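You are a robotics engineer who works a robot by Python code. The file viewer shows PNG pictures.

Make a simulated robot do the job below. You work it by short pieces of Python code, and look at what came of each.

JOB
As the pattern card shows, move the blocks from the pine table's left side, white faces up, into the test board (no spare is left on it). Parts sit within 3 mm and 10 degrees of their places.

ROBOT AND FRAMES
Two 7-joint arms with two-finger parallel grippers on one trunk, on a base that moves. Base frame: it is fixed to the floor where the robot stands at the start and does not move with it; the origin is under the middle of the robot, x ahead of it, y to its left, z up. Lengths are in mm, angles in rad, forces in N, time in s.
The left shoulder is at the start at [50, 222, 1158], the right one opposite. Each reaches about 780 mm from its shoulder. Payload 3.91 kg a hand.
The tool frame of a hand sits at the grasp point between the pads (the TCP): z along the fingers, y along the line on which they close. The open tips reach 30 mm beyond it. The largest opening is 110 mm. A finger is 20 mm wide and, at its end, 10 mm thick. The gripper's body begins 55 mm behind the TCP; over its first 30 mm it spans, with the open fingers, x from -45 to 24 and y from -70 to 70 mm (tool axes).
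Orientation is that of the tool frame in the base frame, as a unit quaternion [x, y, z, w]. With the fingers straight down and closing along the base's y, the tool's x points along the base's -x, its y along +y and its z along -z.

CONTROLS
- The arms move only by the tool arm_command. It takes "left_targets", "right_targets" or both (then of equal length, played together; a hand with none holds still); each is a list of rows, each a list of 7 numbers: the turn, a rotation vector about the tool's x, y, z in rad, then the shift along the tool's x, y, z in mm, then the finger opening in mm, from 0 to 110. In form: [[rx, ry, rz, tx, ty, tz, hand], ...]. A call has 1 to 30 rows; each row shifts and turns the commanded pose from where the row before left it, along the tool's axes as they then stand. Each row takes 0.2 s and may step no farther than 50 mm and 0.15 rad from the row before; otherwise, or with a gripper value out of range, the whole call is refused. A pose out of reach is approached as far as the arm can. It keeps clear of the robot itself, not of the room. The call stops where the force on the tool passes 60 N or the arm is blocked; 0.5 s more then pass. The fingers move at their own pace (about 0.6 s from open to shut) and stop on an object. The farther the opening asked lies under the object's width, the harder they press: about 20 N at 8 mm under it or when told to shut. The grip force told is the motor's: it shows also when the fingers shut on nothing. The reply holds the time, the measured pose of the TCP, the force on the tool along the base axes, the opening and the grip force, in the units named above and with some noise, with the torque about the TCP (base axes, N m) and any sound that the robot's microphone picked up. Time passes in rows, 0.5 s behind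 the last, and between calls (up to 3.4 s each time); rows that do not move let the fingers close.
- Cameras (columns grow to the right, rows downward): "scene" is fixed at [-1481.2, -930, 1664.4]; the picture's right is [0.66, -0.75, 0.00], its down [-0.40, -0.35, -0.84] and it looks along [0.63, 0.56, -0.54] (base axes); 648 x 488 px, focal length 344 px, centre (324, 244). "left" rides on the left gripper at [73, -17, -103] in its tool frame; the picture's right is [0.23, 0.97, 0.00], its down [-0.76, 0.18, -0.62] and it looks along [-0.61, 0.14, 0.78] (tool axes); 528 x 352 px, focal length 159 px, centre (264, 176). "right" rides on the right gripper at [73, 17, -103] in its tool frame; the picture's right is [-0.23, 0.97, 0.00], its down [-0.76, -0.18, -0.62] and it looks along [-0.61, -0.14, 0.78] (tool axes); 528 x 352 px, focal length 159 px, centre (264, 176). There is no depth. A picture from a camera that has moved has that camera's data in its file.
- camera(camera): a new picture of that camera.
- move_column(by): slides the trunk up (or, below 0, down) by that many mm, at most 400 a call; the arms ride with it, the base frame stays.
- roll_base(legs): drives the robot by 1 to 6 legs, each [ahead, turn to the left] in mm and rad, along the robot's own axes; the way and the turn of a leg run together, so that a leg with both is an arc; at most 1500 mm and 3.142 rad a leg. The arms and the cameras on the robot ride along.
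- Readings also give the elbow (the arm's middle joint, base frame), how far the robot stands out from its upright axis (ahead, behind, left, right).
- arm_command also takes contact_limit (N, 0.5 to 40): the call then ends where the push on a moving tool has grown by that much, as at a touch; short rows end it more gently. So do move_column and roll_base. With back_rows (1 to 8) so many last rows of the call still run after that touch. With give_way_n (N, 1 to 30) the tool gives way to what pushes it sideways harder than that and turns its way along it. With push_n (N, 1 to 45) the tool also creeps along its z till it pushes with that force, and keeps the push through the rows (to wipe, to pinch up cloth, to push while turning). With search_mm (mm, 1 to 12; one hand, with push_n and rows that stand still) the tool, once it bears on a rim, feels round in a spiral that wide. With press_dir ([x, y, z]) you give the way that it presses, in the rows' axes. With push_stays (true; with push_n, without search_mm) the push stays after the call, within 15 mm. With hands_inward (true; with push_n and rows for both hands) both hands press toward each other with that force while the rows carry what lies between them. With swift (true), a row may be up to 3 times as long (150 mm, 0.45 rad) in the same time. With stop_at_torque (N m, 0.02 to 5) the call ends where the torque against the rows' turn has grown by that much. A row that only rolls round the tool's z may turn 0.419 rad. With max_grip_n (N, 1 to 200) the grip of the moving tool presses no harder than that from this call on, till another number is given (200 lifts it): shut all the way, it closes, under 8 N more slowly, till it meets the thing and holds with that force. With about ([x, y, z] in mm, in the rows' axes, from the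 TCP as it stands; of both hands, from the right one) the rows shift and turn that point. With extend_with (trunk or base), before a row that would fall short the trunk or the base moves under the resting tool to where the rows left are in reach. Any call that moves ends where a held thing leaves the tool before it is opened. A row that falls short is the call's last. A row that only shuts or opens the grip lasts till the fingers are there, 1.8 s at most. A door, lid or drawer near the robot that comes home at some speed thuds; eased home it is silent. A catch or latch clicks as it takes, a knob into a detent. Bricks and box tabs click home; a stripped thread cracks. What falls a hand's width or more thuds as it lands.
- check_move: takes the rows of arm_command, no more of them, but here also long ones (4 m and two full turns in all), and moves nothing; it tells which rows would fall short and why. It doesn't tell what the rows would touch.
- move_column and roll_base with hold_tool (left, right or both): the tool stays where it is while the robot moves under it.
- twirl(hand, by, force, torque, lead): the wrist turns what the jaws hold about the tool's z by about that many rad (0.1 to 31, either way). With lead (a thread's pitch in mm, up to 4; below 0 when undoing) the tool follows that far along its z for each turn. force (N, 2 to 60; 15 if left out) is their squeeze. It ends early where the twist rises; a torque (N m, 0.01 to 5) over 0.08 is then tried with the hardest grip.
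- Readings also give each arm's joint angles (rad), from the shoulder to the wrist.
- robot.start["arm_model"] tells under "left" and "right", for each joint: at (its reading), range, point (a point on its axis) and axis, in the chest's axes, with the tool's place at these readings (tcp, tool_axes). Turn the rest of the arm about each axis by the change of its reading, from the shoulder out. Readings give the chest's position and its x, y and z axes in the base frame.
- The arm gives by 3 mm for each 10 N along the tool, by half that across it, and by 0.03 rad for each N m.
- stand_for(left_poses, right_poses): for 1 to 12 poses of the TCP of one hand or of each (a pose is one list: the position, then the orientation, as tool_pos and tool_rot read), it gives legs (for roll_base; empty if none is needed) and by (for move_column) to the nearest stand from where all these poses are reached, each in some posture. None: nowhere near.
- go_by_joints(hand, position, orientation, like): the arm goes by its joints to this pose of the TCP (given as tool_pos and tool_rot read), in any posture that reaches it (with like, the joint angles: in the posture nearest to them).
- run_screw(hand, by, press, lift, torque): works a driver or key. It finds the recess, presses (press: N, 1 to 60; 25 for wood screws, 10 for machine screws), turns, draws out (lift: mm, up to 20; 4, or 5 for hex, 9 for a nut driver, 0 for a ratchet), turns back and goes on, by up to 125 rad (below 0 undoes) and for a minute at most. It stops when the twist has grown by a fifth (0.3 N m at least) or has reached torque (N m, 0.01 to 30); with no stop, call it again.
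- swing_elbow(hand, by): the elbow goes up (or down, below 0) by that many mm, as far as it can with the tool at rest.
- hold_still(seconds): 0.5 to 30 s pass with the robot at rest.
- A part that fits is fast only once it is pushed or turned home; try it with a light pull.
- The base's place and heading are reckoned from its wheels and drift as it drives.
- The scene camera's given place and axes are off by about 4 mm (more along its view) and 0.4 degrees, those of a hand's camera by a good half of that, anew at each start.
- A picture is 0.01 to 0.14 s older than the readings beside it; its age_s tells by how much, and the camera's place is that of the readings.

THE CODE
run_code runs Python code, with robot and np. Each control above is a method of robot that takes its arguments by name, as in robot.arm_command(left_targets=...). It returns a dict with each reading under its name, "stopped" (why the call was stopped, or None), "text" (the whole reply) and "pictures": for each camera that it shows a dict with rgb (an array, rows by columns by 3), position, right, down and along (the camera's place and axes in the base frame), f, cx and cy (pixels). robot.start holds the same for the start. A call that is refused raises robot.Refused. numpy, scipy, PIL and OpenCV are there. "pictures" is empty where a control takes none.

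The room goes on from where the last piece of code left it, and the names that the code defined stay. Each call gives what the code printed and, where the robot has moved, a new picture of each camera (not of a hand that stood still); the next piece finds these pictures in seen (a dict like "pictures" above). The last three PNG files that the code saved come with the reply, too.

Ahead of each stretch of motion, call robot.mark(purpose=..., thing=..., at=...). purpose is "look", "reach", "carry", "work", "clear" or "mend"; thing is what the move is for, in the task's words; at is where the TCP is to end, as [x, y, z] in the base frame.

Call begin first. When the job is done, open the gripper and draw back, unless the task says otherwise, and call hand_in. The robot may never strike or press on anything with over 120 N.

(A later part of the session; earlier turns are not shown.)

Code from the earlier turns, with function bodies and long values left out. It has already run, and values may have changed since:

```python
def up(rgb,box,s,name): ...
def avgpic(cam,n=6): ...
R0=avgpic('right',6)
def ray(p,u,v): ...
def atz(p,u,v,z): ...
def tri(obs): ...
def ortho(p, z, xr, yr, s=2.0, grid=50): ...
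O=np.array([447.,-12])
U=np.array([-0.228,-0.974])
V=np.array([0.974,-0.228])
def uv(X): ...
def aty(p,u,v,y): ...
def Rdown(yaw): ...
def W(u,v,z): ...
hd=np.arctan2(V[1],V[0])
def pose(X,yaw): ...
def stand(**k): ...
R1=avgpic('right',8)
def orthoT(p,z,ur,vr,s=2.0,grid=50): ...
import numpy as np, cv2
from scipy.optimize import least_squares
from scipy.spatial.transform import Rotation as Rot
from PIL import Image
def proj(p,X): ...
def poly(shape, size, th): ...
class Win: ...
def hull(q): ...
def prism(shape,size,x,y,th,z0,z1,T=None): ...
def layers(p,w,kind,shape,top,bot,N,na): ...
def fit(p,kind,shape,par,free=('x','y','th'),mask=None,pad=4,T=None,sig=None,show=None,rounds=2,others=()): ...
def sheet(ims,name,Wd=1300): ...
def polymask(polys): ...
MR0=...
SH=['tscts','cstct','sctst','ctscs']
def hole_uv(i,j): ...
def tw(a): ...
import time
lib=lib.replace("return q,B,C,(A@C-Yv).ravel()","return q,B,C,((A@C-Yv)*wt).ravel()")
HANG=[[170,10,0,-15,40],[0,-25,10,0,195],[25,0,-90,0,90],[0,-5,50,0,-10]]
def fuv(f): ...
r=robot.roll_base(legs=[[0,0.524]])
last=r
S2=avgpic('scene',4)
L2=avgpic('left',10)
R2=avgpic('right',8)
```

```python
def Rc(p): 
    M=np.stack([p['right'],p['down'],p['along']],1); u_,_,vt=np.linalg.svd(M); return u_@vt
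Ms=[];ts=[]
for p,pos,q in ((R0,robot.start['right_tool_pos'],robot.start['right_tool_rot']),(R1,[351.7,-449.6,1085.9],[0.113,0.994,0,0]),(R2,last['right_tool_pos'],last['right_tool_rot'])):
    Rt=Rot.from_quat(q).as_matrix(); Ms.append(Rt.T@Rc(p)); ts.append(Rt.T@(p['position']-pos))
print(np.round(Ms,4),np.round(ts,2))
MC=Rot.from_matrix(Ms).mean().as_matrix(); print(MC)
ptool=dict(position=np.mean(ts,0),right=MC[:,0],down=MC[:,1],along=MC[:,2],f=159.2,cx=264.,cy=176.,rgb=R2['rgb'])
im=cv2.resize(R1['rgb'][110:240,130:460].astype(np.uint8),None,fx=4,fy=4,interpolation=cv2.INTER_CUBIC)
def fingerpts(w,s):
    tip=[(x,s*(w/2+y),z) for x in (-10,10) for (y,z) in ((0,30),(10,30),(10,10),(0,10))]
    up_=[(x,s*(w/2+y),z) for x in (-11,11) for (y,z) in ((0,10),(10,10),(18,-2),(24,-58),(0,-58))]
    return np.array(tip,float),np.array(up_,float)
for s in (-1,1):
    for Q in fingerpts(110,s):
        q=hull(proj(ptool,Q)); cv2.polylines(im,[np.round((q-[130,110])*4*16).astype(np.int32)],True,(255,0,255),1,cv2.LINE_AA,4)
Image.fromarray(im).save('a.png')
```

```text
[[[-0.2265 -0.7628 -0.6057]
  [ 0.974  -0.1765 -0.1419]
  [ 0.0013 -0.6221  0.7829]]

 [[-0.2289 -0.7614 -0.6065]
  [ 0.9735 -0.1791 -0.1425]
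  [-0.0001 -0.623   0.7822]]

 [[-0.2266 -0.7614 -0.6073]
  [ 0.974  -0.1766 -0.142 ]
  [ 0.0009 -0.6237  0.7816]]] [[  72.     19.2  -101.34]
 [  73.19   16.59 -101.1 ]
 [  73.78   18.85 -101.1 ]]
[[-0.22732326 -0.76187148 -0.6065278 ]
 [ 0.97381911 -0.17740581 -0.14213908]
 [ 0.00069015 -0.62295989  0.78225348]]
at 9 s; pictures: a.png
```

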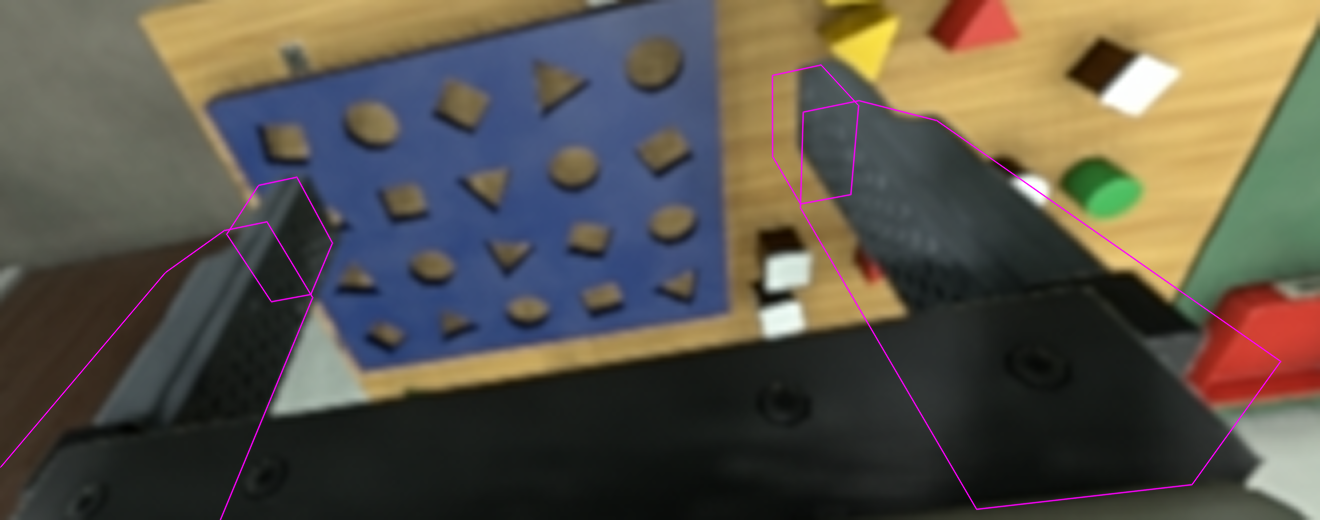

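```python
lib2=r'''
def Rpsi(psi): return Rdown(hd+np.radians(psi))
def tool(r,h='right'): return np.array(r[h+'_tool_pos'],float),Rot.from_quat(r[h+'_tool_rot'])
def rounded(pts,rad):
    pts=[np.array(p,float) for p in pts]; out=[pts[0]]
    for i in range(1,len(pts)-1):
        a,b,c=pts[i-1],pts[i],pts[i+1]; la,lc=np.linalg.norm(a-b),np.linalg.norm(c-b)
        if la<1e-6 or lc<1e-6: continue
        ra=min(rad,la*(1 if i==1 else .5)); rc=min(rad,lc*(1 if i==len(pts)-2 else .5))
        p0=b+(a-b)/la*ra; p2=b+(c-b)/lc*rc
        for t in np.linspace(0,1,13): out.append((1-t)**2*p0+2*t*(1-t)*b+t*t*p2)
    out.append(pts[-1]); out=np.array(out); s=np.r_[0,np.cumsum(np.linalg.norm(np.diff(out,axis=0),axis=1))]
    return out,s
def ease(t,a=.3):
    t=np.clip(t,0,1); v=1/(1-a)
    return np.where(t<a,v*t*t/(2*a),np.where(t>1-a,1-v*(1-t)**2/(2*a),v*(t-a/2)))
def plan(P0,R0_,pts,R1_,w0,w1,rad=30,vmax=42,rspan=(0,1),wspan=(0,.6),nmin=2,wmax=.14):
    out,s=rounded([P0]+list(pts),rad); L=max(s[-1],1e-9); dv=(R0_.inv()*R1_).as_rotvec()
    for n in range(nmin,200):
        t=np.arange(n+1)/n; e=ease(t)
        Pp=np.stack([np.interp(e*L,s,out[:,k]) for k in range(3)],1)
        er=ease((t-rspan[0])/(rspan[1]-rspan[0]),.2)
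        if np.linalg.norm(np.diff(Pp,axis=0),axis=1).max()<=vmax and np.diff(er).max()*np.linalg.norm(dv)<=wmax: break
    ew=np.clip((t-wspan[0])/(wspan[1]-wspan[0]),0,1)
    return [(Pp[i],R0_*Rot.from_rotvec(dv*er[i]),w0+(w1-w0)*ew[i]) for i in range(1,n+1)]
def torows(P0,R0_,seq):
    rows=[];P,R_=np.array(P0,float),R0_
    for Q,S,w in seq:
        rows.append([*map(float,(R_.inv()*S).as_rotvec()),*map(float,R_.inv().apply(Q-P)),float(w)]); P,R_=Q,S
    return rows
def brief(r,h='right'):
    P,R_=tool(r,h); x=R_.apply([-1,0,0]); z=R_.apply([0,0,1])
    print('t',r['t'],'uvz',np.round([(P[:2]-O)@U,(P[:2]-O)@V,P[2]],1),'psi',round((np.degrees(np.arctan2(x[1],x[0])-hd)+180)%360-180,1),'tilt',np.round(np.degrees([z[:2]@U,z[:2]@V]),2),'w',r[h+'_width'],'grip',r[h+'_finger_force'],'F',r[h+'_wrist_force'],'q',np.round(r[h+'_joint angles'],2),'elbow',uv(np.array(r[h+'_elbow'])),'stopped',r['stopped'])
    ex=[l for l in r['text'].split('\n') if not any(l.startswith(k) for k in ('t:','left_','right_','trunk travel','robot x','stands out','chest ','stops so far'))]
    if ex: print('  ',ex)
def chk(rows,h='right'):
    t=robot.check_move(**{h+'_targets':rows})['text']
    if t!='every row is in reach': print('CHECK:',t); return False
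    return True
'''
exec(lib2)
print(last['pictures'].keys())
for k in last['pictures']:
    if k!='scene':
        P_,R_=tool(last,k); print(k,R_.inv().apply(last['pictures'][k]['position']-P_))
SZ={'c':34,'s':28.4,'t':38}; HS={'c':36,'s':30.4,'t':42}; ZT=791; 
B0={'ysq':('s',284,58,-5),'ytri':('t',274,105,-75),'rtri':('t',208,108,90),'wtri':('t',269,197,8),'wsq1':('s',117,162,-33),'wcyl':('c',166,236,0),'gcyl':('c',102,251,0),'rcyl':('c',126,308,0),'wsq2':('s',318,262,-2),'wsq3':('s',323,310,8),'rtri2':('t',247,276,-5)}
ims=[];BL={}
for k,(s,u,v,a) in B0.items():
    X=W(u,v,0)
    f=fit(R2,'block',s,dict(x=X[0],y=X[1],th=tw(a),size=SZ[s],z0=ZT,z1=ZT+30),free=('x','y','th','size'),mask=MR0,pad=3,show=ims,rounds=2)
    BL[k]=dict(shape=s,x=f['x'],y=f['y'],th=f['th']); print(k,np.round(fuv(f)+[np.degrees(f['th']-tw(0)),f['size'],f['rms'],f['vis']],2),np.round(255*np.clip(f['C'][3],0,9)**(1/2.2)))
sheet(ims,'a.png')
P0,R0_=tool(last)
tgt=np.array([BL['wcyl']['x'],BL['wcyl']['y'],ZT+30+30+30])
seq=plan(P0,R0_,[tgt+[0,0,50],tgt],Rpsi(-45),110,54,rad=60,rspan=(0,.9))
rows=torows(P0,R0_,seq); print(len(rows))
if chk(rows):
    robot.mark(purpose='reach',thing='white round block',at=list(map(float,tgt)))
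    last=robot.arm_command(right_targets=rows); brief(last); print(uv(tgt),tgt,last['right_tool_pos'])
    P_,R_=tool(last); print(R_.inv().apply(last['pictures']['right']['position']-P_))
```

```text
dict_keys([])
ysq [284.5   59.14  -6.24  29.09   6.84   1.  ] [206. 182.  56.]
ytri [274.46 105.12 -76.9   40.13  11.76   1.  ] [208. 184.  54.]
rtri [209.05 108.44  90.22  37.73   8.08   1.  ] [195.  82.  70.]
wtri [268.3  194.93   7.6   38.9    7.47   1.  ] [234. 247. 237.]
wsq1 [116.33 165.01 -33.66  29.38   9.38   0.98] [235. 248. 236.]
wcyl [165.85 236.93   0.    34.77   6.27   1.  ] [235. 247. 235.]
gcyl [102.58 252.1    0.    34.31   5.43   1.  ] [ 83. 171.  92.]
rcyl [126.93 309.53   0.    34.32   5.99   1.  ] [214.  77.  61.]
wsq2 [318.94 263.85  -3.31  29.88  11.49   1.  ] [199. 214. 203.]
wsq3 [323.83 313.43   8.22  30.08  19.99   0.97] [197. 210. 199.]
rtri2 [246.63 276.11  -2.44  39.18   8.81   1.  ] [178.  69.  57.]
13
t 11.6 uvz [166.1 238.2 880.7] psi -44.7 tilt [ 0.08 -0.14] w 53.8 grip 0.0 F [0.5, -0.3, 0.3] q [-0.94  2.32  0.35  1.83 -1.25  0.81 -1.23] elbow [ 351.  128. 1266.] stopped None
   ["right joints allow a turn about the tool's z of: [4.363, -1.745]"]
[166. 237. 881.] [ 639.82582244 -227.41313921  881.        ] [641.0, -227.9, 880.7]
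Traceback (most recent call last):
  File "code16", line 62, in <module>
    P_,R_=tool(last); print(R_.inv().apply(last['pictures']['right']['position']-P_))
                                           ~~~~~~~~~~~~~~~~^^^^^^^^^
KeyError: 'right'
at 12 s; pictures: scene, right, a.png
```

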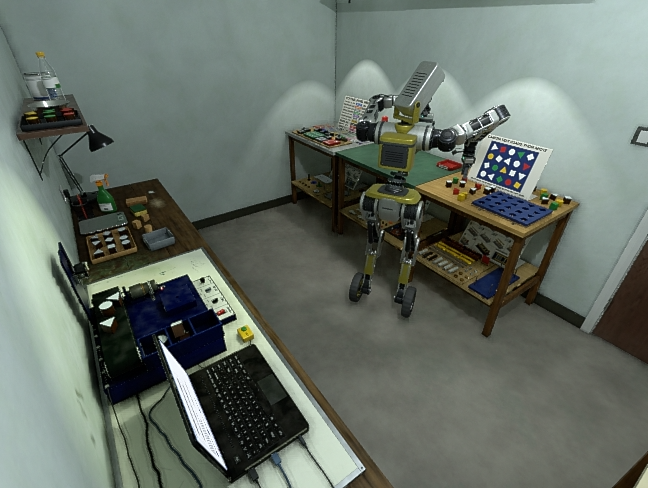

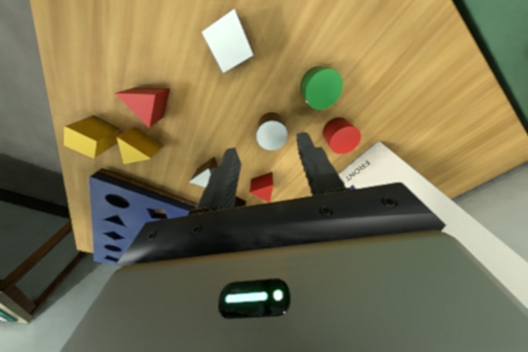

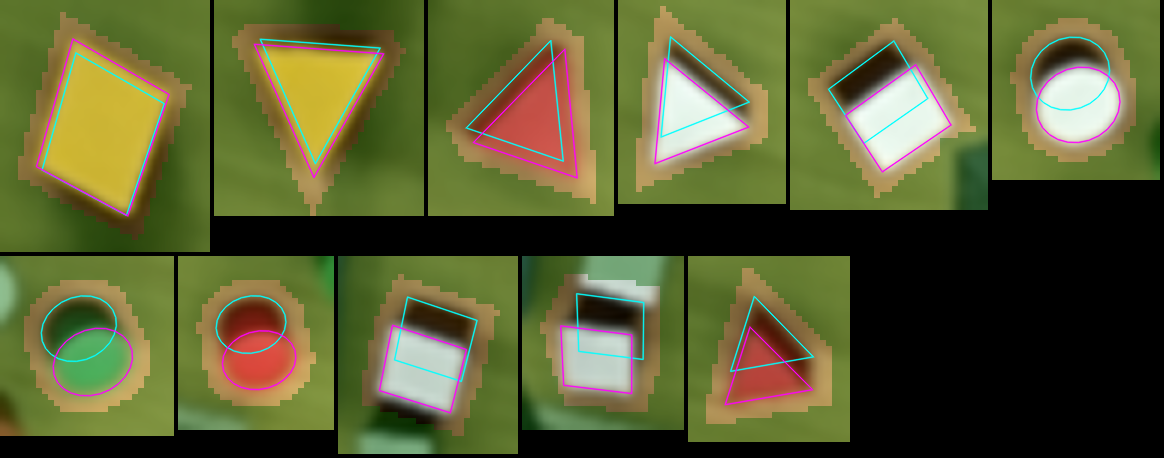

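```python
R3=avgpic('right',5); R3['sig']=.8
P_,R_=tool(last); print(R_.inv().apply(R3['position']-P_), np.round(R_.as_matrix().T@Rc(R3),4))
def fmask(w,grow=3):
    m=np.ones((352,528),np.uint8)
    cv2.fillPoly(m,[np.array([(0,352),(60,350),(118,262),(145,217),(405,178),(431,192),(445,230),(528,310),(528,352)],np.int32)],0)
    for s in (-1,1):
        for Q in fingerpts(w,s):
            Q=Q+[0,FOFF[s],0]
            cv2.fillPoly(m,[np.round(hull(proj(ptool,Q))-.5).astype(np.int32)],0)
    return cv2.erode(m,np.ones((grow,grow),np.uint8))>0
FOFF={-1:2.0,1:4.5}
def showmask(p,m,name,box=(150,60,400,220),k=5):
    x0,y0,x1,y1=box; im=cv2.resize(np.clip(p['rgb'][y0:y1,x0:x1]*1.0,0,255).astype(np.uint8),None,fx=k,fy=k,interpolation=cv2.INTER_CUBIC)
    mm=cv2.resize(m[y0:y1,x0:x1].astype(np.uint8),None,fx=k,fy=k,interpolation=cv2.INTER_NEAREST)
    cs,_=cv2.findContours(mm,cv2.RETR_LIST,cv2.CHAIN_APPROX_NONE); cv2.drawContours(im,cs,-1,(255,0,255),1); Image.fromarray(im).save(name)
m=fmask(54); showmask(R3,m,'b.png')
ims=[];F3={}
for k,b in BL.items():
    f=fit(R3,'block',b['shape'],dict(x=b['x'],y=b['y'],th=b['th'],size=SZ[b['shape']],z0=ZT,z1=ZT+30),free=('x','y','th','size','z0'),mask=m,pad=3,show=ims,rounds=3)
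    if f: F3[k]=f; print(k,np.round(fuv(f)+[np.degrees(f['th']-tw(0)),f['size'],f['z0'],f['rms'],f['vis']],2),np.round(np.array(fuv(f))-fuv(b),1))
sheet(ims,'a.png')
```

```text
[  74.46447874   15.69635137 -101.68483643] [[-0.2276 -0.7609 -0.6076]
 [ 0.9737 -0.1787 -0.141 ]
 [-0.0012 -0.6238  0.7816]]
ysq [281.47  66.34  -6.49  28.03 796.52   7.95   1.  ] [-3.   7.2]
ytri [266.44 115.31 -76.41  37.55 800.92   6.7    1.  ] [-8.  10.2]
rtri [202.21 115.    89.54  31.45 809.56  11.14   1.  ] [-6.8  6.6]
wtri [260.26 202.89   7.44  38.33 788.53   6.8    0.39] [-8.  8.]
wsq1 [114.68 171.03 -32.99  28.71 759.58   6.79   1.  ] [-1.7  6. ]
wcyl [160.87 242.93   0.    33.47 792.16  14.36   1.  ] [-5.  6.]
gcyl [ 98.44 257.83   0.    32.86 792.37   7.35   1.  ] [-4.1  5.7]
rcyl [122.1  314.54   0.    33.12 790.23   6.52   0.96] [-4.8  5. ]
rtri2 [238.27 282.03  -5.05  36.69 789.79   9.3    0.89] [-8.4  5.9]
at 12 s; pictures: b.png, a.png
```

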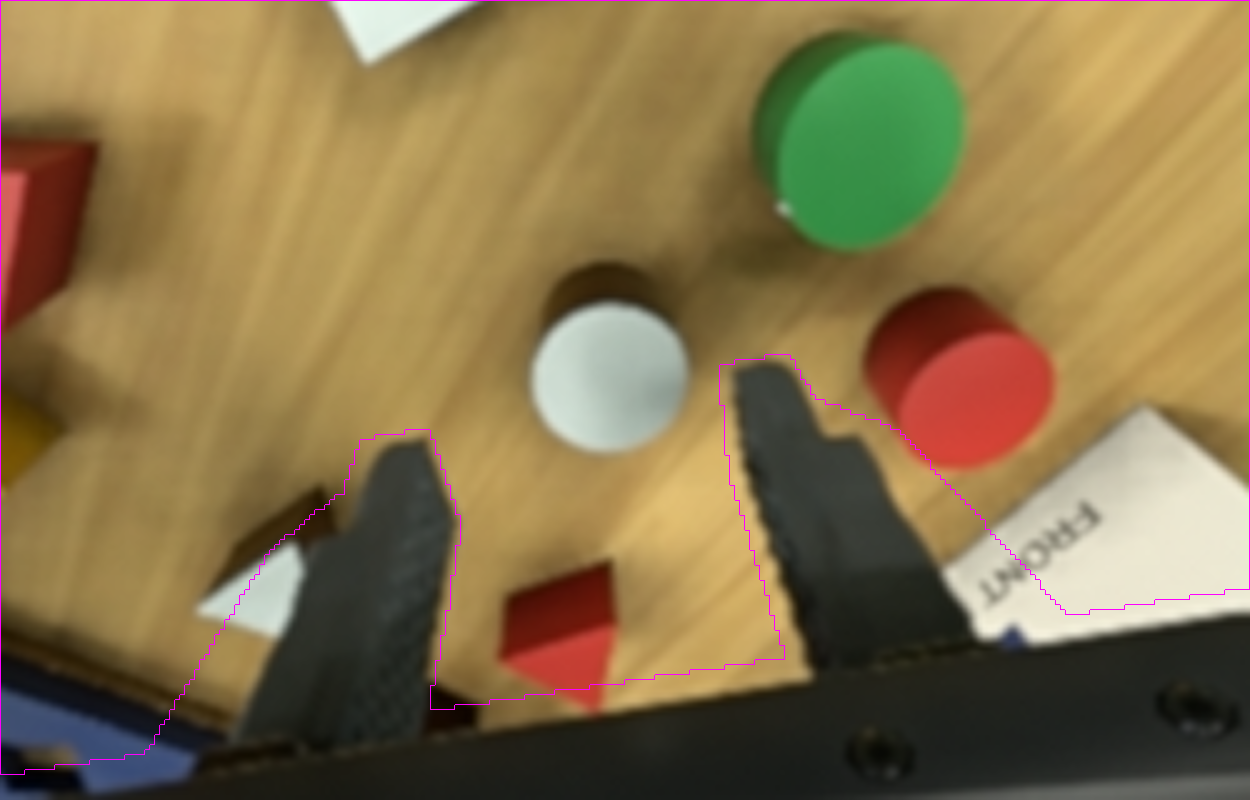

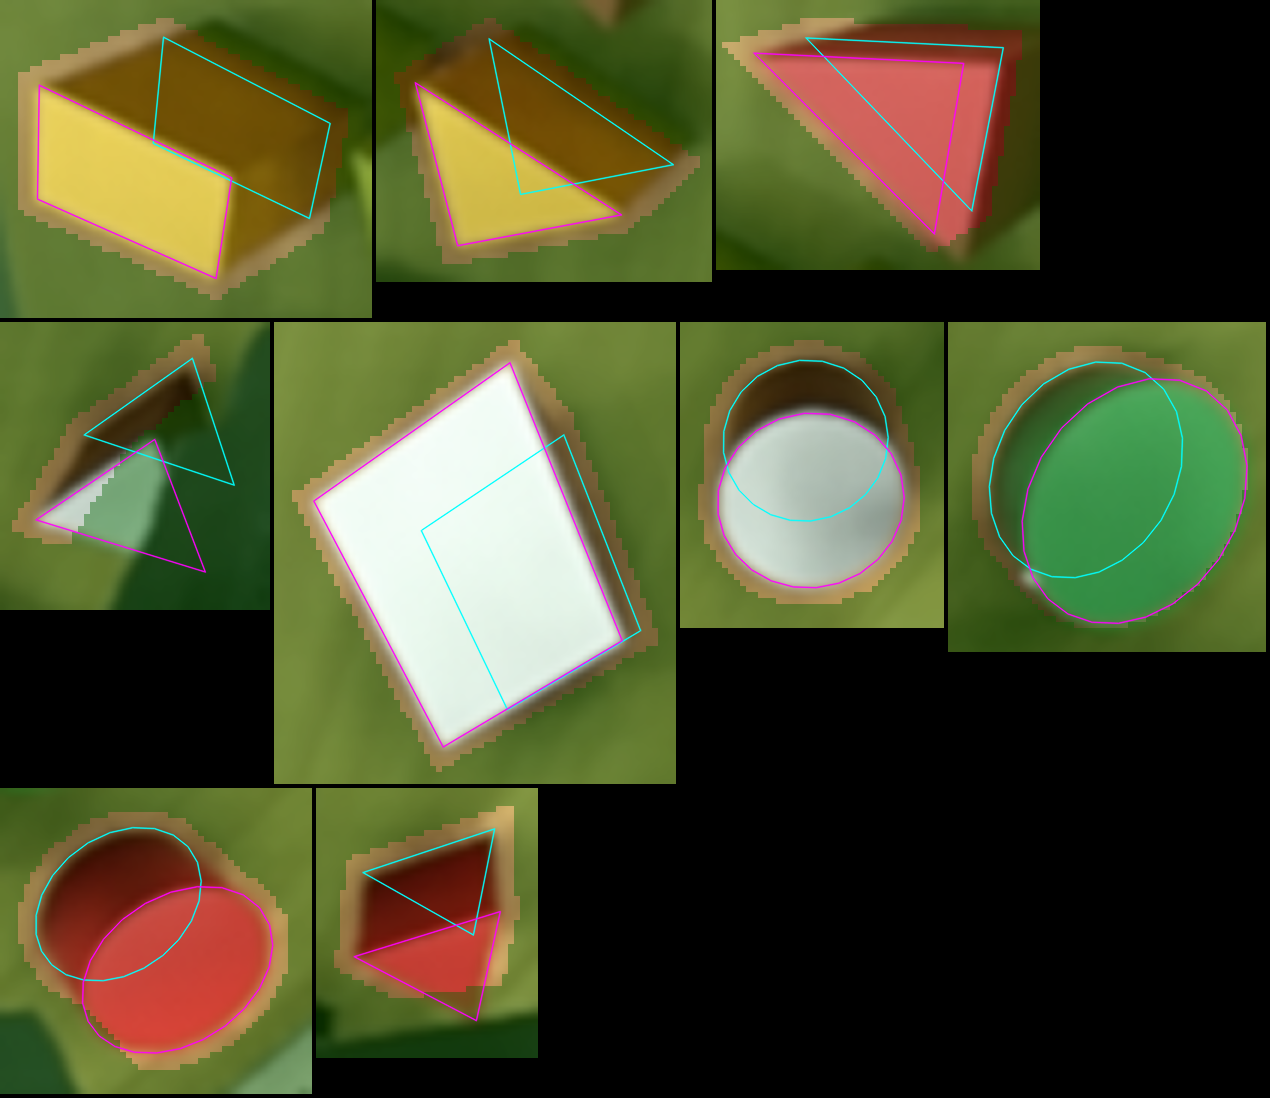

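```python
lib=lib.replace("out=[1-cs,(1-cs)*gx,(1-cs)*gy,ct]; vis","ao=np.exp(np.minimum(w.sd(b),0)/5.); out=[1-cs,(1-cs)*gx,(1-cs)*gy,ct,ct*gx,ct*gy,(1-cs)*ao,(1-cs)*gx*gy,(1-cs)*gx*gx,(1-cs)*gy*gy,ct*gx*gx,ct*gy*gy,ct*gx*gy,side*gx,side*gy]; vis")
exec(lib)
def fingerpts(w,s):
    tip=[(x,s*(w/2+y),z) for x in (-10,10) for (y,z) in ((0,30),(8.5,30),(9.5,10),(0,10))]
    up_=[(x,s*(w/2+y),z) for x in (-10.5,10.5) for (y,z) in ((0,10),(14,10),(16,-58),(0,-58))]
    return np.array(tip,float),np.array(up_,float)
R0['sig']=R1['sig']=.8
VIEWS=[]
def addview(p,stand,holes={},blocks={}):
    VIEWS.append(dict(pos=p['position'].copy(),R=Rc(p),stand=stand,holes=dict(holes),blocks=dict(blocks))); return VIEWS[-1]
def holeobs(p,mask,ctr,skip=(),ims=None,z=805,minvis=.93,free=('x','y','th')):
    out={};ang={}
    for i in range(4):
        for j in range(5):
            if (i,j) in skip: continue
            X=ctr(i,j); s=SH[i][j]; q=proj(p,[X[0],X[1],z])
            if (np.array([X[0],X[1],z])-p['position'])@p['along']<30 or not(4<q[0]<524 and 4<q[1]<348) or not mask[int(q[1]),int(q[0])]: continue
            f=fit(p,'hole',s,dict(x=X[0],y=X[1],th=tw(HANG[i][j]),size=HS[s],z0=z-14,z1=z),free=free,mask=mask,pad=3,show=ims)
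            if f and f['inside'] and f['vis']>minvis and f['rms']<7: out[i,j]=proj(p,[f['x'],f['y'],z]); ang[i,j]=f
    return out,ang
t0=time.time()
h0,a0=holeobs(R0,MR0,lambda i,j:W(*(np.array(hole_uv(i,j))+[1,1]),0))
h1,a1=holeobs(R1,MR0,lambda i,j:W(*(np.array(hole_uv(i,j))+[-1,-3]),0))
h2,a2=holeobs(R2,MR0,lambda i,j:W(*(np.array(hole_uv(i,j))+[2,-6]),0))
for a in (a0,a1,a2): print({k:round(np.degrees(f['th']-tw(HANG[k[0]][k[1]])),1) for k,f in a.items() if SH[k[0]][k[1]]!='c'})
print(np.round(fuv(a2[2,0]),1),np.round(fuv(a2[0,4]),1))
b2={};b3={};ims=[]
for k,b in BL.items():
    s=b['shape']
    f=fit(R2,'block',s,dict(x=b['x'],y=b['y'],th=b['th'],size=SZ[s],z0=ZT,z1=ZT+30),free=('x','y','th','size'),mask=MR0,pad=3)
    g=None
    if k in F3:
        d=-5*U+6*V
        g=fit(R3,'block',s,dict(x=b['x']+d[0],y=b['y']+d[1],th=b['th'],size=SZ[s]*.98,z0=ZT,z1=ZT+30),free=('x','y','th','size'),mask=fmask(54),pad=3,show=ims,rounds=3)
    if k!='wsq3': b2[k]=proj(R2,[f['x'],f['y'],ZT+30])
    if g and g['vis']>.85: b3[k]=proj(R3,[g['x'],g['y'],ZT+30])
    print(k,np.round(fuv(f)+[np.degrees(f['th']-tw(0)),f['size'],f['rms']],2), np.round(fuv(g)+[np.degrees(g['th']-tw(0)),g['size'],g['rms'],g['vis']],2) if g else '')
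sheet(ims,'a.png'); print(time.time()-t0)
A=cv2.resize(np.clip(R1['rgb'][115:185,190:350]*1.6,0,255).astype(np.uint8),None,fx=8,fy=8,interpolation=cv2.INTER_CUBIC)
Bm=cv2.resize(np.clip(R3['rgb'][115:185,190:350]*1.6,0,255).astype(np.uint8),None,fx=8,fy=8,interpolation=cv2.INTER_CUBIC)
Image.fromarray(np.r_[A,Bm]).save('b.png')
```

```text
{(1, 1): np.float64(0.3), (1, 2): np.float64(0.0), (2, 0): np.float64(-0.8), (3, 1): np.float64(-0.9), (3, 4): np.float64(-4.0)}
{(0, 0): np.float64(0.9), (0, 1): np.float64(-1.5), (0, 3): np.float64(-0.5), (0, 4): np.float64(-1.8), (1, 1): np.float64(-1.1), (1, 2): np.float64(0.3), (2, 0): np.float64(-1.0), (2, 2): np.float64(-0.7), (2, 3): np.float64(-0.8), (3, 1): np.float64(-0.4), (3, 2): np.float64(-1.8)}
{(0, 0): np.float64(-0.9), (0, 1): np.float64(-0.7), (0, 3): np.float64(-0.0), (0, 4): np.float64(-0.5), (1, 1): np.float64(-0.7), (1, 2): np.float64(-0.7), (1, 4): np.float64(-0.3), (2, 0): np.float64(-0.3), (2, 2): np.float64(-0.1), (2, 3): np.float64(-0.0), (2, 4): np.float64(-0.4), (3, 1): np.float64(-0.7)}
[397.3 152.7] [645.9 273.5]
ysq [284.48  59.02  -6.15  29.22   3.13] [281.8   66.26  -6.22  28.27   5.36   1.  ]
ytri [274.32 106.35 -77.59  38.46   5.39] [266.69 115.21 -76.48  37.27   6.39   1.  ]
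rtri [208.77 108.37  89.87  38.19   3.66] [202.51 118.12  90.22  37.3    7.63   1.  ]
wtri [268.31 195.33   7.72  39.24   3.81] [260.59 202.74   7.62  37.86   3.79   0.5 ]
wsq1 [116.04 165.14 -33.65  29.43   6.54] [114.74 171.06 -32.91  28.71   3.15   1.  ]
wcyl [165.81 236.71   0.    34.05   3.62] [160.64 243.11   0.    33.08   4.     1.  ]
gcyl [102.36 252.23   0.    33.55   3.41] [ 98.62 258.29   0.    32.8    4.07   1.  ]
rcyl [126.57 310.18   0.    33.86   3.71] [122.19 314.6    0.    32.56   3.71   1.  ]
wsq2 [319.03 264.14  -3.12  29.63   7.25] 
wsq3 [323.89 313.53   8.31  29.44  17.75] 
rtri2 [246.64 276.55  -3.38  38.41   4.65] [238.56 282.26  -4.72  36.48   4.71   0.89]
43.21391558647156
at 12 s; pictures: a.png, b.png
```

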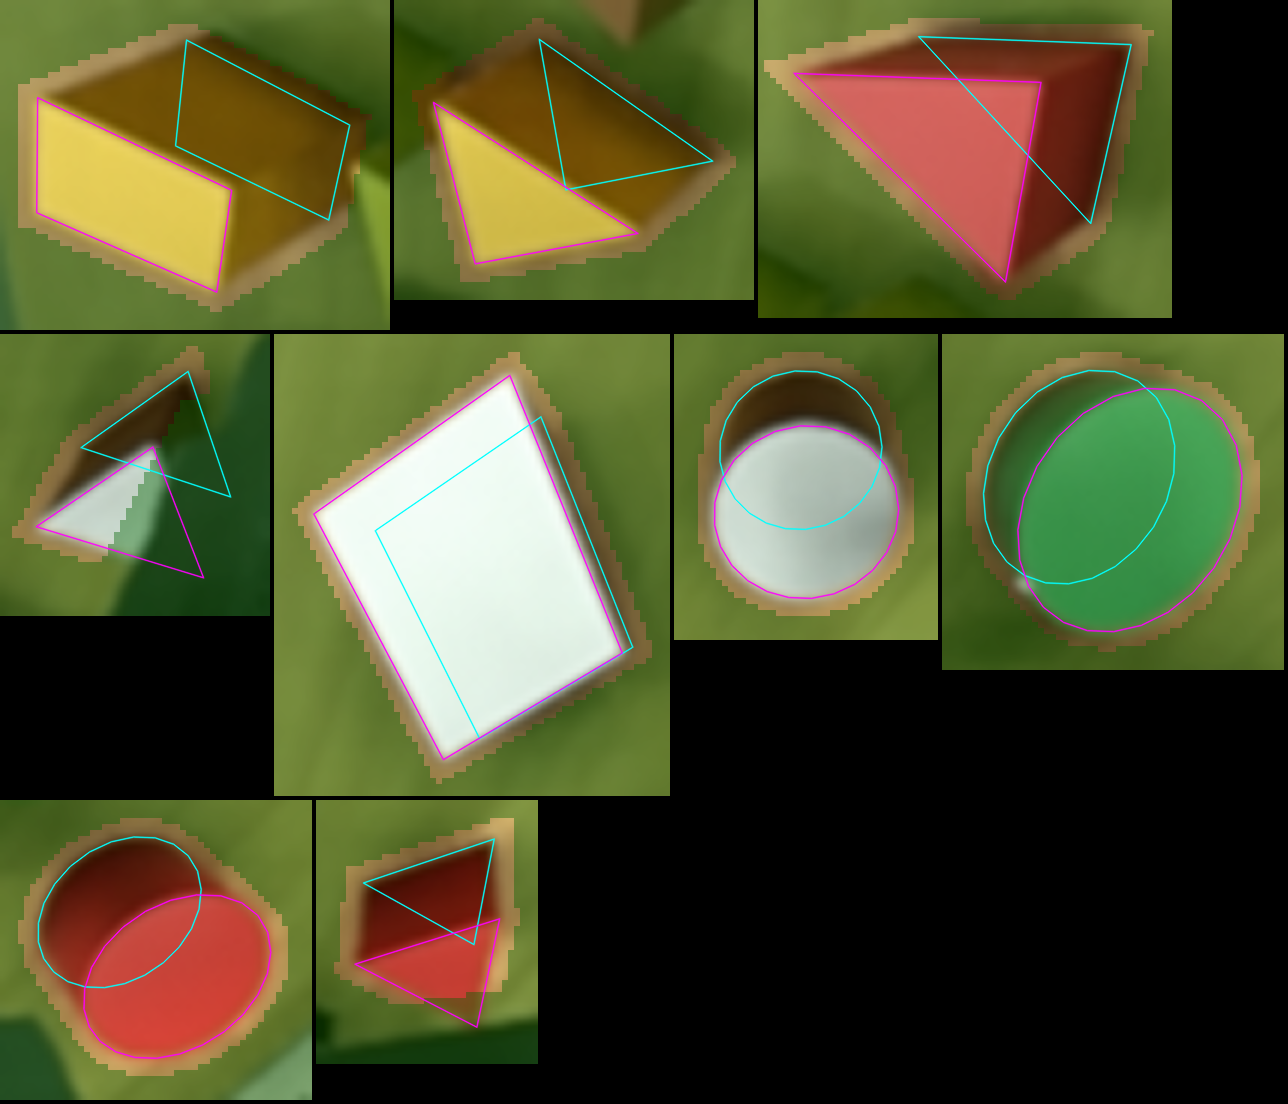

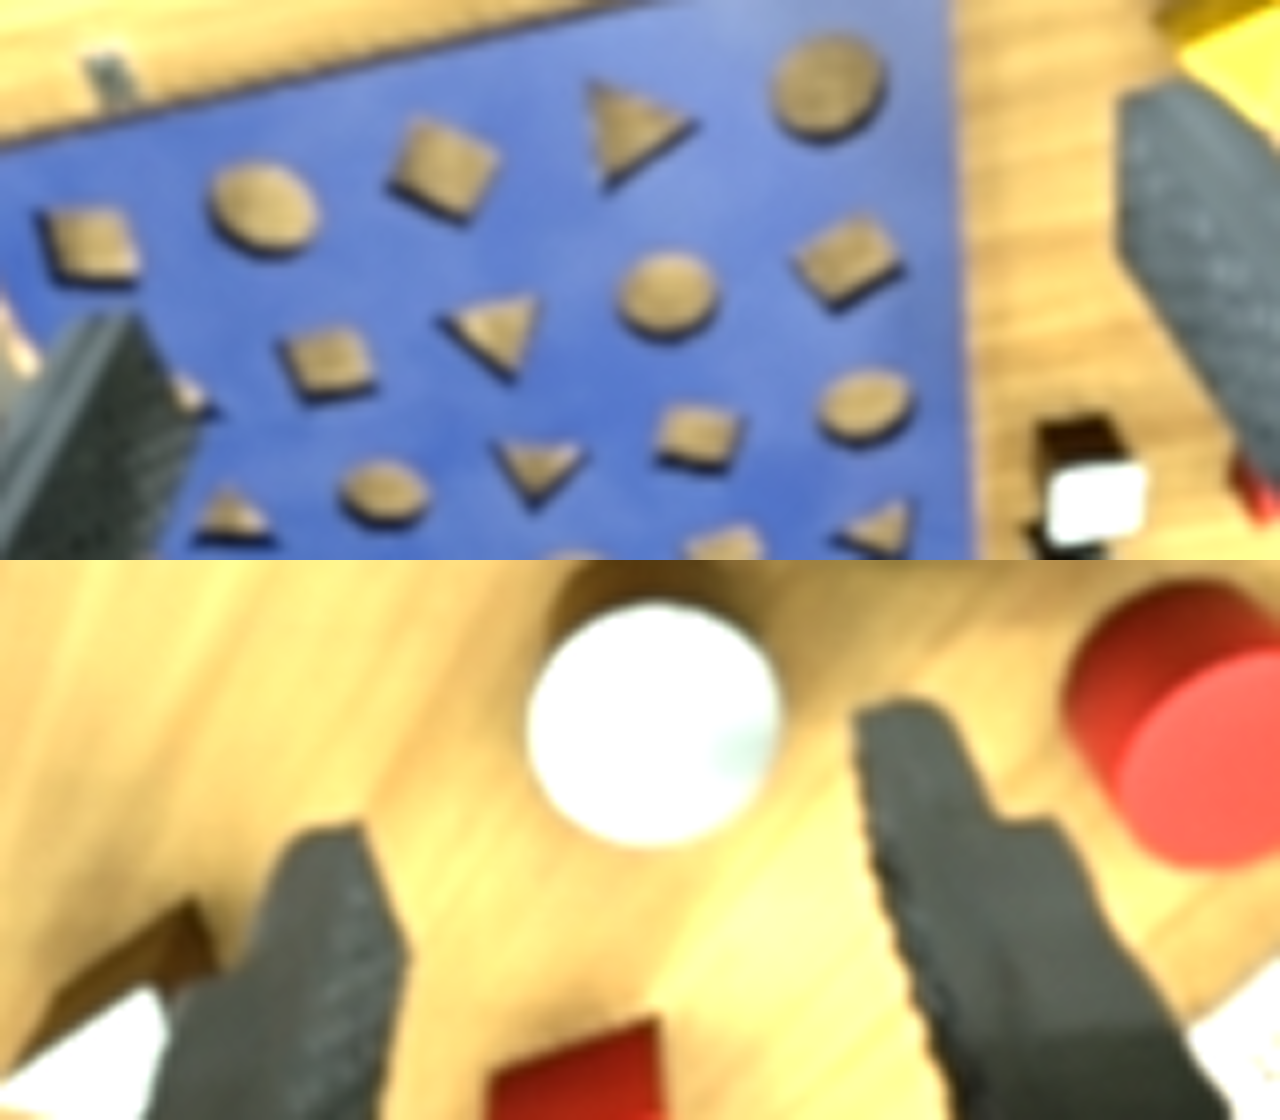

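```python
TC=np.array([73.,17.,-102.6])
FOBS=[(110,-1,1,206.9,154.0),(110,-1,-1,215.4,167.5),(110,1,1,329.75,127.25),(110,1,-1,329.5,146.9),(53.8,-1,1,235.1,147.6),(53.8,-1,-1,241.1,164.4),(53.8,1,1,296.5,134.0)]
VIEWS=[]
addview(R0,0,h0);addview(R1,1,h1);addview(R2,2,h2,b2);addview(R3,2,{},b3)
def cam_of(pos,Rm,cal,d=None):
    Rn=Rm@Rot.from_rotvec(cal[:3]).as_matrix(); pn=pos+Rm@cal[3:6]
    if d is not None: Rn=Rot.from_rotvec(d[:3]).as_matrix()@Rn; pn=pn+d[3:]
    return dict(position=pn,right=Rn[:,0],down=Rn[:,1],along=Rn[:,2],f=159.2,cx=264.,cy=176.)
def holexy(b,i,j,pitch=62.):
    c,s=np.cos(b[2]),np.sin(b[2]); a,bb=(j-2)*pitch,(1.5-i)*pitch
    return np.array([b[0]+c*a-s*bb,b[1]+s*a+c*bb])
def bundle(sp=0.7,sr=0.001,verbose=True):
    st=sorted({v['stand'] for v in VIEWS}); bk=sorted({(v['stand'],k) for v in VIEWS for k in v['blocks']})
    c0=W(519,189,0)
    x0=np.r_[np.zeros(6),805,16,62,9.5,1.0,np.concatenate([BOARD.get(s,[c0[0],c0[1],tw(0)]) for s in st]),np.zeros(6*len(VIEWS)),np.concatenate([[BL[k]['x'],BL[k]['y']] for s,k in bk])]
    o1=11;o2=o1+3*len(st);o3=o2+6*len(VIEWS)
    def res(x,parts=False):
        cal=x[:6];zb,hb,pitch,fa,fg=x[6:11]; out=[cal[:3]/0.005,cal[3:]/2.5,[(hb-16)/3,(fa-9.5)/1,(fg-1)/1.5]];pr=[]
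        for n,v in enumerate(VIEWS):
            d=x[o2+6*n:o2+6*n+6]; c=cam_of(v['pos'],v['R'],cal,d); out+=[d[:3]/sr,d[3:]/[sp,sp,.4]]
            b=x[o1+3*st.index(v['stand']):][:3]
            X=[np.r_[holexy(b,i,j,pitch),zb] for (i,j) in v['holes']]+[np.r_[x[o3+2*bk.index((v['stand'],k)):][:2],zb+hb] for k in v['blocks']]
            if not X: pr.append(0); continue
            e=(proj(c,X)-np.array(list(v['holes'].values())+list(v['blocks'].values()))).ravel(); out.append(e/.2); pr.append(np.sqrt(np.mean(e**2)))
        c=cam_of(TC,MC,cal); e=np.array([proj(c,[a*fa,s*(w/2+fg),30])-[u,v] for w,s,a,u,v in FOBS]); out.append(e.ravel()/.8)
        if parts: return pr,e
        return np.concatenate(out)
    s=least_squares(res,x0,loss='soft_l1',f_scale=2,x_scale='jac'); x=s.x; sd=np.sqrt(np.diag(np.linalg.pinv(s.jac.T@s.jac)))
    if verbose:
        print('cal rot deg',np.round(np.degrees(x[:3]),2),'+-',np.round(np.degrees(sd[:3]),2),'cam in tool',np.round(TC+MC@x[3:6],2),'+-',np.round(sd[3:6],2))
        print('zb,hb,pitch,fa,fg',np.round(x[6:11],2),np.round(sd[6:11],2)); pr,e=res(x,True); print('rms',np.round(pr,2),'fing',np.round(e.ravel(),1))
        for n in range(len(VIEWS)): d=x[o2+6*n:o2+6*n+6]; print(' view',n,np.round(np.degrees(d[:3]),2),np.round(d[3:],2))
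    for n,s_ in enumerate(st): BOARD[s_]=x[o1+3*n:o1+3*n+3].copy()
    if verbose: print({s_:np.round([(b[:2]-O)@U,(b[:2]-O)@V,np.degrees(b[2]-tw(0))],2) for s_,b in BOARD.items()})
    return dict(cal=x[:6],zb=x[6],hb=x[7],pitch=x[8],blocks={k:x[o3+2*n:o3+2*n+2] for n,k in enumerate(bk)},d=x[o2:o3].reshape(-1,6))
BOARD={}
CAL=bundle()
print({k:uv(np.r_[v,0])[:2] for k,v in CAL['blocks'].items()})
```

```text
cal rot deg [-0.07  0.02  0.07] +- [0.1  0.15 0.18] cam in tool [  72.6    13.87 -101.41] +- [0.5  0.49 1.53]
zb,hb,pitch,fa,fg [797.6   16.03  62.94   9.33   1.45] [3.31 3.   0.53 0.34 0.52]
rms [0.08 0.09 0.26 0.45] fing [ 0.1 -0.4 -0.2  1.5  0.1 -0.1 -0.2 -0.5 -0.  -0.1  0.3 -0.6  0.1  0.3]
 view 0 [0.   0.01 0.  ] [-0.  -0.  -0.1]
 view 1 [-0.    0.01  0.  ] [ 0.    0.   -0.16]
 view 2 [-0.04 -0.02  0.03] [0.41 0.02 0.41]
 view 3 [ 0.01 -0.06 -0.04] [-0.41 -0.02 -0.1 ]
{0: array([524.69, 190.98,  -0.44]), 1: array([522.99, 192.48,  -0.26]), 2: array([527.77, 187.1 ,  -0.64])}
{(2, 'gcyl'): array([101., 259.]), (2, 'rcyl'): array([126., 317.]), (2, 'rtri'): array([209., 113.]), (2, 'rtri2'): array([247., 284.]), (2, 'wcyl'): array([166., 243.]), (2, 'wsq1'): array([118., 168.]), (2, 'wsq2'): array([322., 271.]), (2, 'wtri'): array([270., 200.]), (2, 'ysq'): array([288.,  60.]), (2, 'ytri'): array([276., 110.])}
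at 12 s; pictures: none, as the robot has not moved
```

```python
c2=cam_of(VIEWS[2]['pos'],VIEWS[2]['R'],CAL['cal']); c3=cam_of(VIEWS[3]['pos'],VIEWS[3]['R'],CAL['cal'])
for k in b3:
    X,e=tri([(c2,*b2[k]),(c3,*b3[k])]); print(k,np.round([(X[:2]-O)@U,(X[:2]-O)@V,X[2]],1),e)
def corr(p):
    q=dict(p); q.update(cam_of(p['position'],Rc(p),CAL['cal'])); q['sig']=.8; return q
ims=[]
for k in b3:
    X,e=tri([(c2,*b2[k]),(c3,*b3[k])]); b=BL[k]; s=b['shape']
    g=fit(corr(R3),'block',s,dict(x=X[0],y=X[1],th=b['th'],size=SZ[s],z0=X[2]-30,z1=X[2]),free=('x','y','th','size','z0'),mask=fmask(54),pad=4,show=ims,rounds=2)
    print(k,np.round(fuv(g)+[np.degrees(g['th']-tw(0)),g['size'],g['z0'],g['z1'],g['rms'],g['vis']],2))
sheet(ims,'a.png')
```

```text
ysq [287.   61.7 817. ] [array([-0.3,  0.3]), array([-0.7, -0.5])]
ytri [276.5 109.5 812.5] [array([-0.1,  0.1]), array([-0.2, -0.2])]
rtri [209.7 111.9 811.7] [array([-0.3,  0.2]), array([-0.6, -0.6])]
wsq1 [117.2 168.6 817.3] [array([-0.2,  0.1]), array([-0.3, -0.8])]
wcyl [165.7 242.9 812.6] [array([-0.1,  0.2]), array([-0.3, -0.4])]
gcyl [101.  258.8 812.8] [array([-0.1,  0.2]), array([-0.4, -0.5])]
rcyl [125.7 317.5 813.2] [array([-0. ,  0.1]), array([-0.3, -0.2])]
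rtri2 [248.1 284.2 811.5] [array([-0.1,  0.2]), array([-0.3, -0.3])]
ysq [287.38  62.17  -6.33  28.78 777.35 816.98   8.04   1.  ]
ytri [276.69 109.75 -76.49  39.01 775.61 812.48   7.23   1.  ]
rtri [209.99 112.41  90.26  39.09 768.02 811.71   8.12   1.  ]
wsq1 [117.49 168.99 -32.96  29.16 763.26 817.26   3.3    1.  ]
wcyl [165.92 243.52   0.    34.63 780.86 812.62   4.17   1.  ]
gcyl [101.07 259.38   0.    34.27 781.53 812.81   4.2    1.  ]
rcyl [125.71 317.91   0.    33.97 782.03 813.21   4.3    1.  ]
rtri2 [248.66 285.16  -5.    38.43 778.99 811.54   5.62   0.87]
at 12 s; pictures: a.png
```

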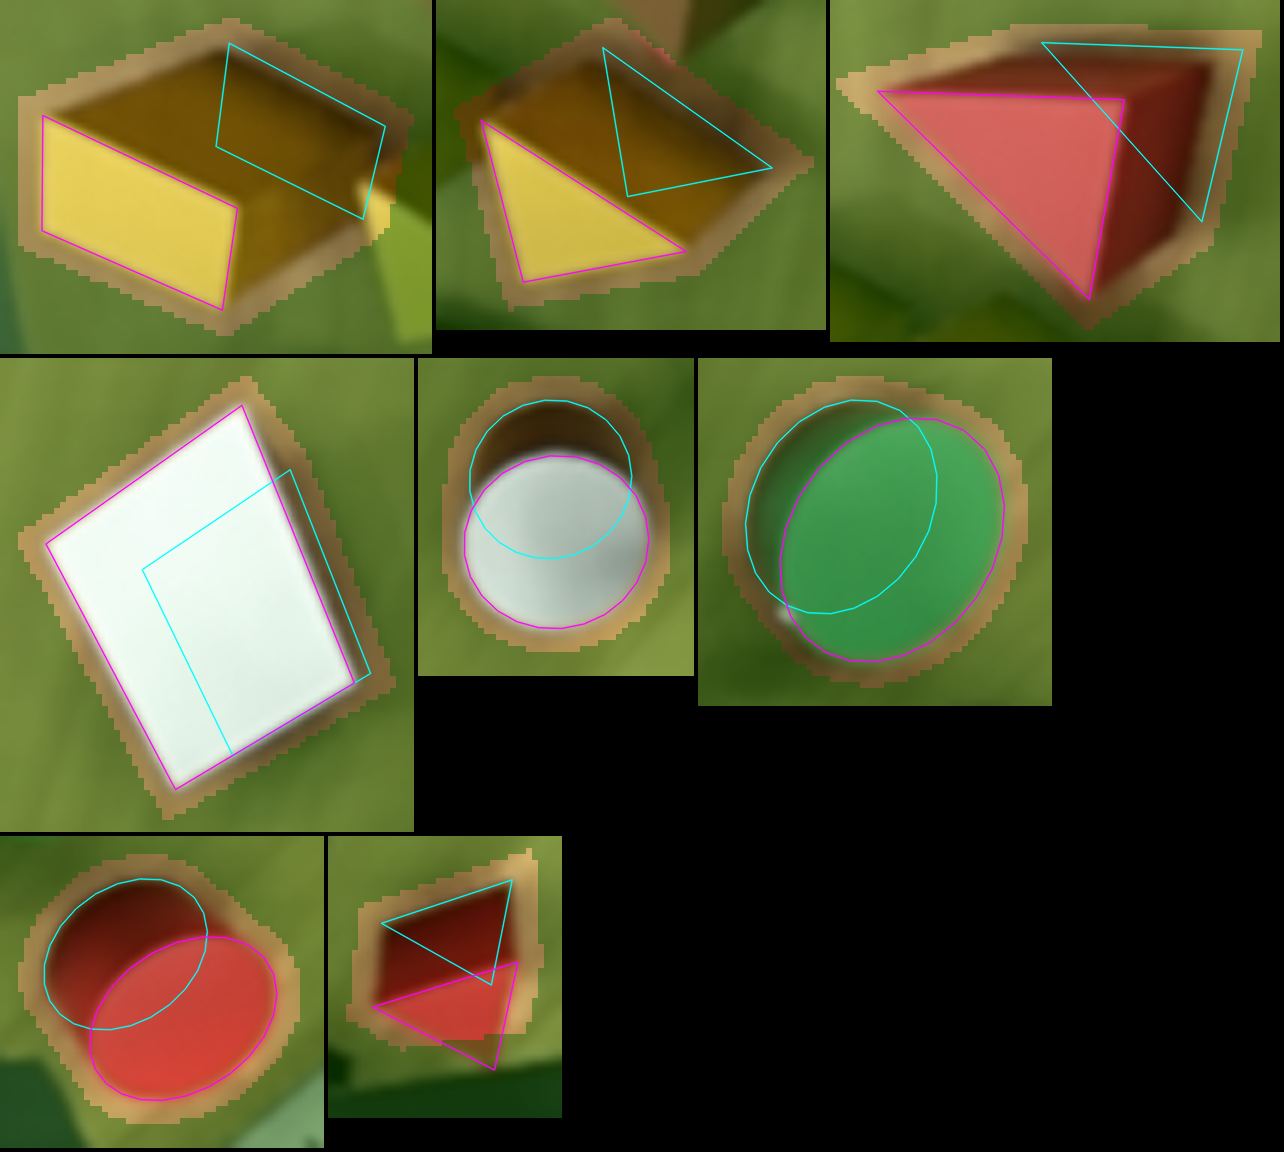

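```python
import inspect
def bundle(sp=0.7,sr=0.001,verbose=True):
    st=sorted({v['stand'] for v in VIEWS}); bk=sorted({(v['stand'],k) for v in VIEWS for k in v['blocks']})
    c0=W(524,189,0)
    x0=np.r_[np.zeros(6),797,16,62.9,9.5,1.0,21,np.concatenate([BOARD.get(s,[c0[0],c0[1],tw(0)]) for s in st]),np.zeros(6*len(VIEWS)),np.concatenate([[BL[k]['x'],BL[k]['y']] for s,k in bk])]
    o1=12;o2=o1+3*len(st);o3=o2+6*len(VIEWS)
    def res(x,parts=False):
        cal=x[:6];zb,hb,pitch,fa,fg,hs=x[6:12]; out=[cal[:3]/0.005,cal[3:]/2.5,[(hb-16)/3,(fa-9.5)/1,(fg-1)/1.5]];pr=[]
        for n,v in enumerate(VIEWS):
            d=x[o2+6*n:o2+6*n+6]; c=cam_of(v['pos'],v['R'],cal,d); out+=[d[:3]/sr,d[3:]/[sp,sp,.4]]
            b=x[o1+3*st.index(v['stand']):][:3]
            X=[np.r_[holexy(b,i,j,pitch),zb] for (i,j) in v['holes']]+[np.r_[x[o3+2*bk.index((v['stand'],k)):][:2],zb+(hs if BL[k]['shape']=='s' else hb)] for k in v['blocks']]
            if not X: pr.append(0); continue
            e=(proj(c,X)-np.array(list(v['holes'].values())+list(v['blocks'].values()))).ravel(); out.append(e/.2); pr.append(np.sqrt(np.mean(e**2)))
        c=cam_of(TC,MC,cal); e=np.array([proj(c,[a*fa,s*(w/2+fg),30])-[u,v] for w,s,a,u,v in FOBS]); out.append(e.ravel()/.8)
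        if parts: return pr,e
        return np.concatenate(out)
    s=least_squares(res,x0,loss='soft_l1',f_scale=2,x_scale='jac'); x=s.x; sd=np.sqrt(np.diag(np.linalg.pinv(s.jac.T@s.jac)))
    for n,s_ in enumerate(st): BOARD[s_]=x[o1+3*n:o1+3*n+3].copy()
    if verbose:
        print('cal rot deg',np.round(np.degrees(x[:3]),2),'+-',np.round(np.degrees(sd[:3]),2),'cam in tool',np.round(TC+MC@x[3:6],2),'+-',np.round(sd[3:6],2))
        print('zb,hb,pitch,fa,fg,hs',np.round(x[6:12],2),np.round(sd[6:12],2)); pr,e=res(x,True); print('rms',np.round(pr,2))
        for n in range(max(0,len(VIEWS)-6),len(VIEWS)): d=x[o2+6*n:o2+6*n+6]; print(' view',n,np.round(np.degrees(d[:3]),2),np.round(d[3:],2))
        print({s_:np.round([(b[:2]-O)@U,(b[:2]-O)@V,np.degrees(b[2]-tw(0))],2) for s_,b in BOARD.items()})
    return dict(cal=x[:6],zb=x[6],hb=x[7],hs=x[11],pitch=x[8],blocks={k:x[o3+2*n:o3+2*n+2] for n,k in enumerate(bk)},d=x[o2:o3].reshape(-1,6))
CAL=bundle()
for (s_,k),v in CAL['blocks'].items(): BL[k]['x'],BL[k]['y']=v
d=np.array([BL['wsq2']['x'],BL['wsq2']['y']])+5*U+50*V; BL['wsq3']['x'],BL['wsq3']['y']=d
print({k:uv(np.r_[b['x'],b['y'],0])[:2] for k,b in BL.items()})
SZ={'c':34.2,'s':28.9,'t':38.8}; HS={'c':36.6,'s':30.9,'t':42.6}; HT={'c':30,'s':35,'t':30}
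def toolof(p):
    Rt=Rc(p)@MC.T; return p['position']-Rt@TC,Rot.from_matrix(Rt)
ZT=CAL['zb']+CAL['hb']-30; print('ZT',ZT)
b=BL['wcyl']
g=fit(corr(R3),'block','c',dict(x=b['x'],y=b['y'],th=0,size=SZ['c'],z0=ZT,z1=ZT+30),free=('x','y','size'),mask=fmask(54),pad=3)
P0,R0_=toolof(R3); print(fuv(g),g['size'],uv(P0))
tgt=np.array([g['x'],g['y'],ZT+18+30])
seq=plan(P0,R0_,[tgt+[0,0,28],tgt],Rpsi(-45),54,52,rad=15,vmax=18)
seq+=[(tgt,Rpsi(-45),52),(tgt,Rpsi(-45),24)]
rows=torows(P0,R0_,seq); print(len(rows))
if chk(rows):
    robot.mark(purpose='reach',thing='white round block',at=list(map(float,tgt)))
    last=robot.arm_command(right_targets=rows); brief(last); print(np.round(tgt,1),last['right_tool_pos'])
    R4=avgpic('right',5); print(toolof(R4)[0])
    showmask(R4,fmask(last['right_width']),'b.png')
```

```text
cal rot deg [-0.08 -0.07  0.02] +- [0.09 0.15 0.18] cam in tool [  72.79   14.2  -101.78] +- [0.49 0.48 1.49]
zb,hb,pitch,fa,fg,hs [796.41  16.03  63.26   9.36   1.58  21.13] [3.29 3.   0.52 0.34 0.51 3.03]
rms [0.07 0.09 0.09 0.07]
 view 0 [0.01 0.01 0.  ] [-0.    0.   -0.11]
 view 1 [-0.  0.  0.] [-0.  -0.  -0.1]
 view 2 [-0.01 -0.02  0.01] [ 0.3  -0.04  0.28]
 view 3 [ 0.01 -0.01 -0.02] [-0.3   0.04 -0.06]
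{0: array([525.89, 192.34,  -0.41]), 1: array([523.85, 193.4 ,  -0.25]), 2: array([529.35, 187.25,  -0.68])}
{'ysq': array([287.,  62.]), 'ytri': array([277., 109.]), 'rtri': array([210., 112.]), 'wtri': array([271., 201.]), 'wsq1': array([117., 169.]), 'wcyl': array([166., 243.]), 'gcyl': array([101., 259.]), 'rcyl': array([126., 318.]), 'wsq2': array([322., 268.]), 'wsq3': array([327., 318.]), 'rtri2': array([248., 284.])}
ZT 782.4417348104354
[np.float64(165.93757766297296), np.float64(243.48409503431475)] 34.695161223066506 [166. 236. 880.]
6
t 13.2 uvz [166.9 244.7 830.2] psi -45.4 tilt [-0.08  0.14] w 33.5 grip 19.2 F [-0.3, -0.4, -0.5] q [-1.11  2.36  0.37  1.74 -1.27  0.7  -1.22] elbow [ 332.  146. 1237.] stopped None
   ["right joints allow a turn about the tool's z of: [4.363, -1.745]"]
[ 646.2 -229.   830.4] [647.2, -230.2, 830.2]
[ 645.81470605 -228.56680299  829.03683077]
at 13 s; pictures: scene, right, b.png
```

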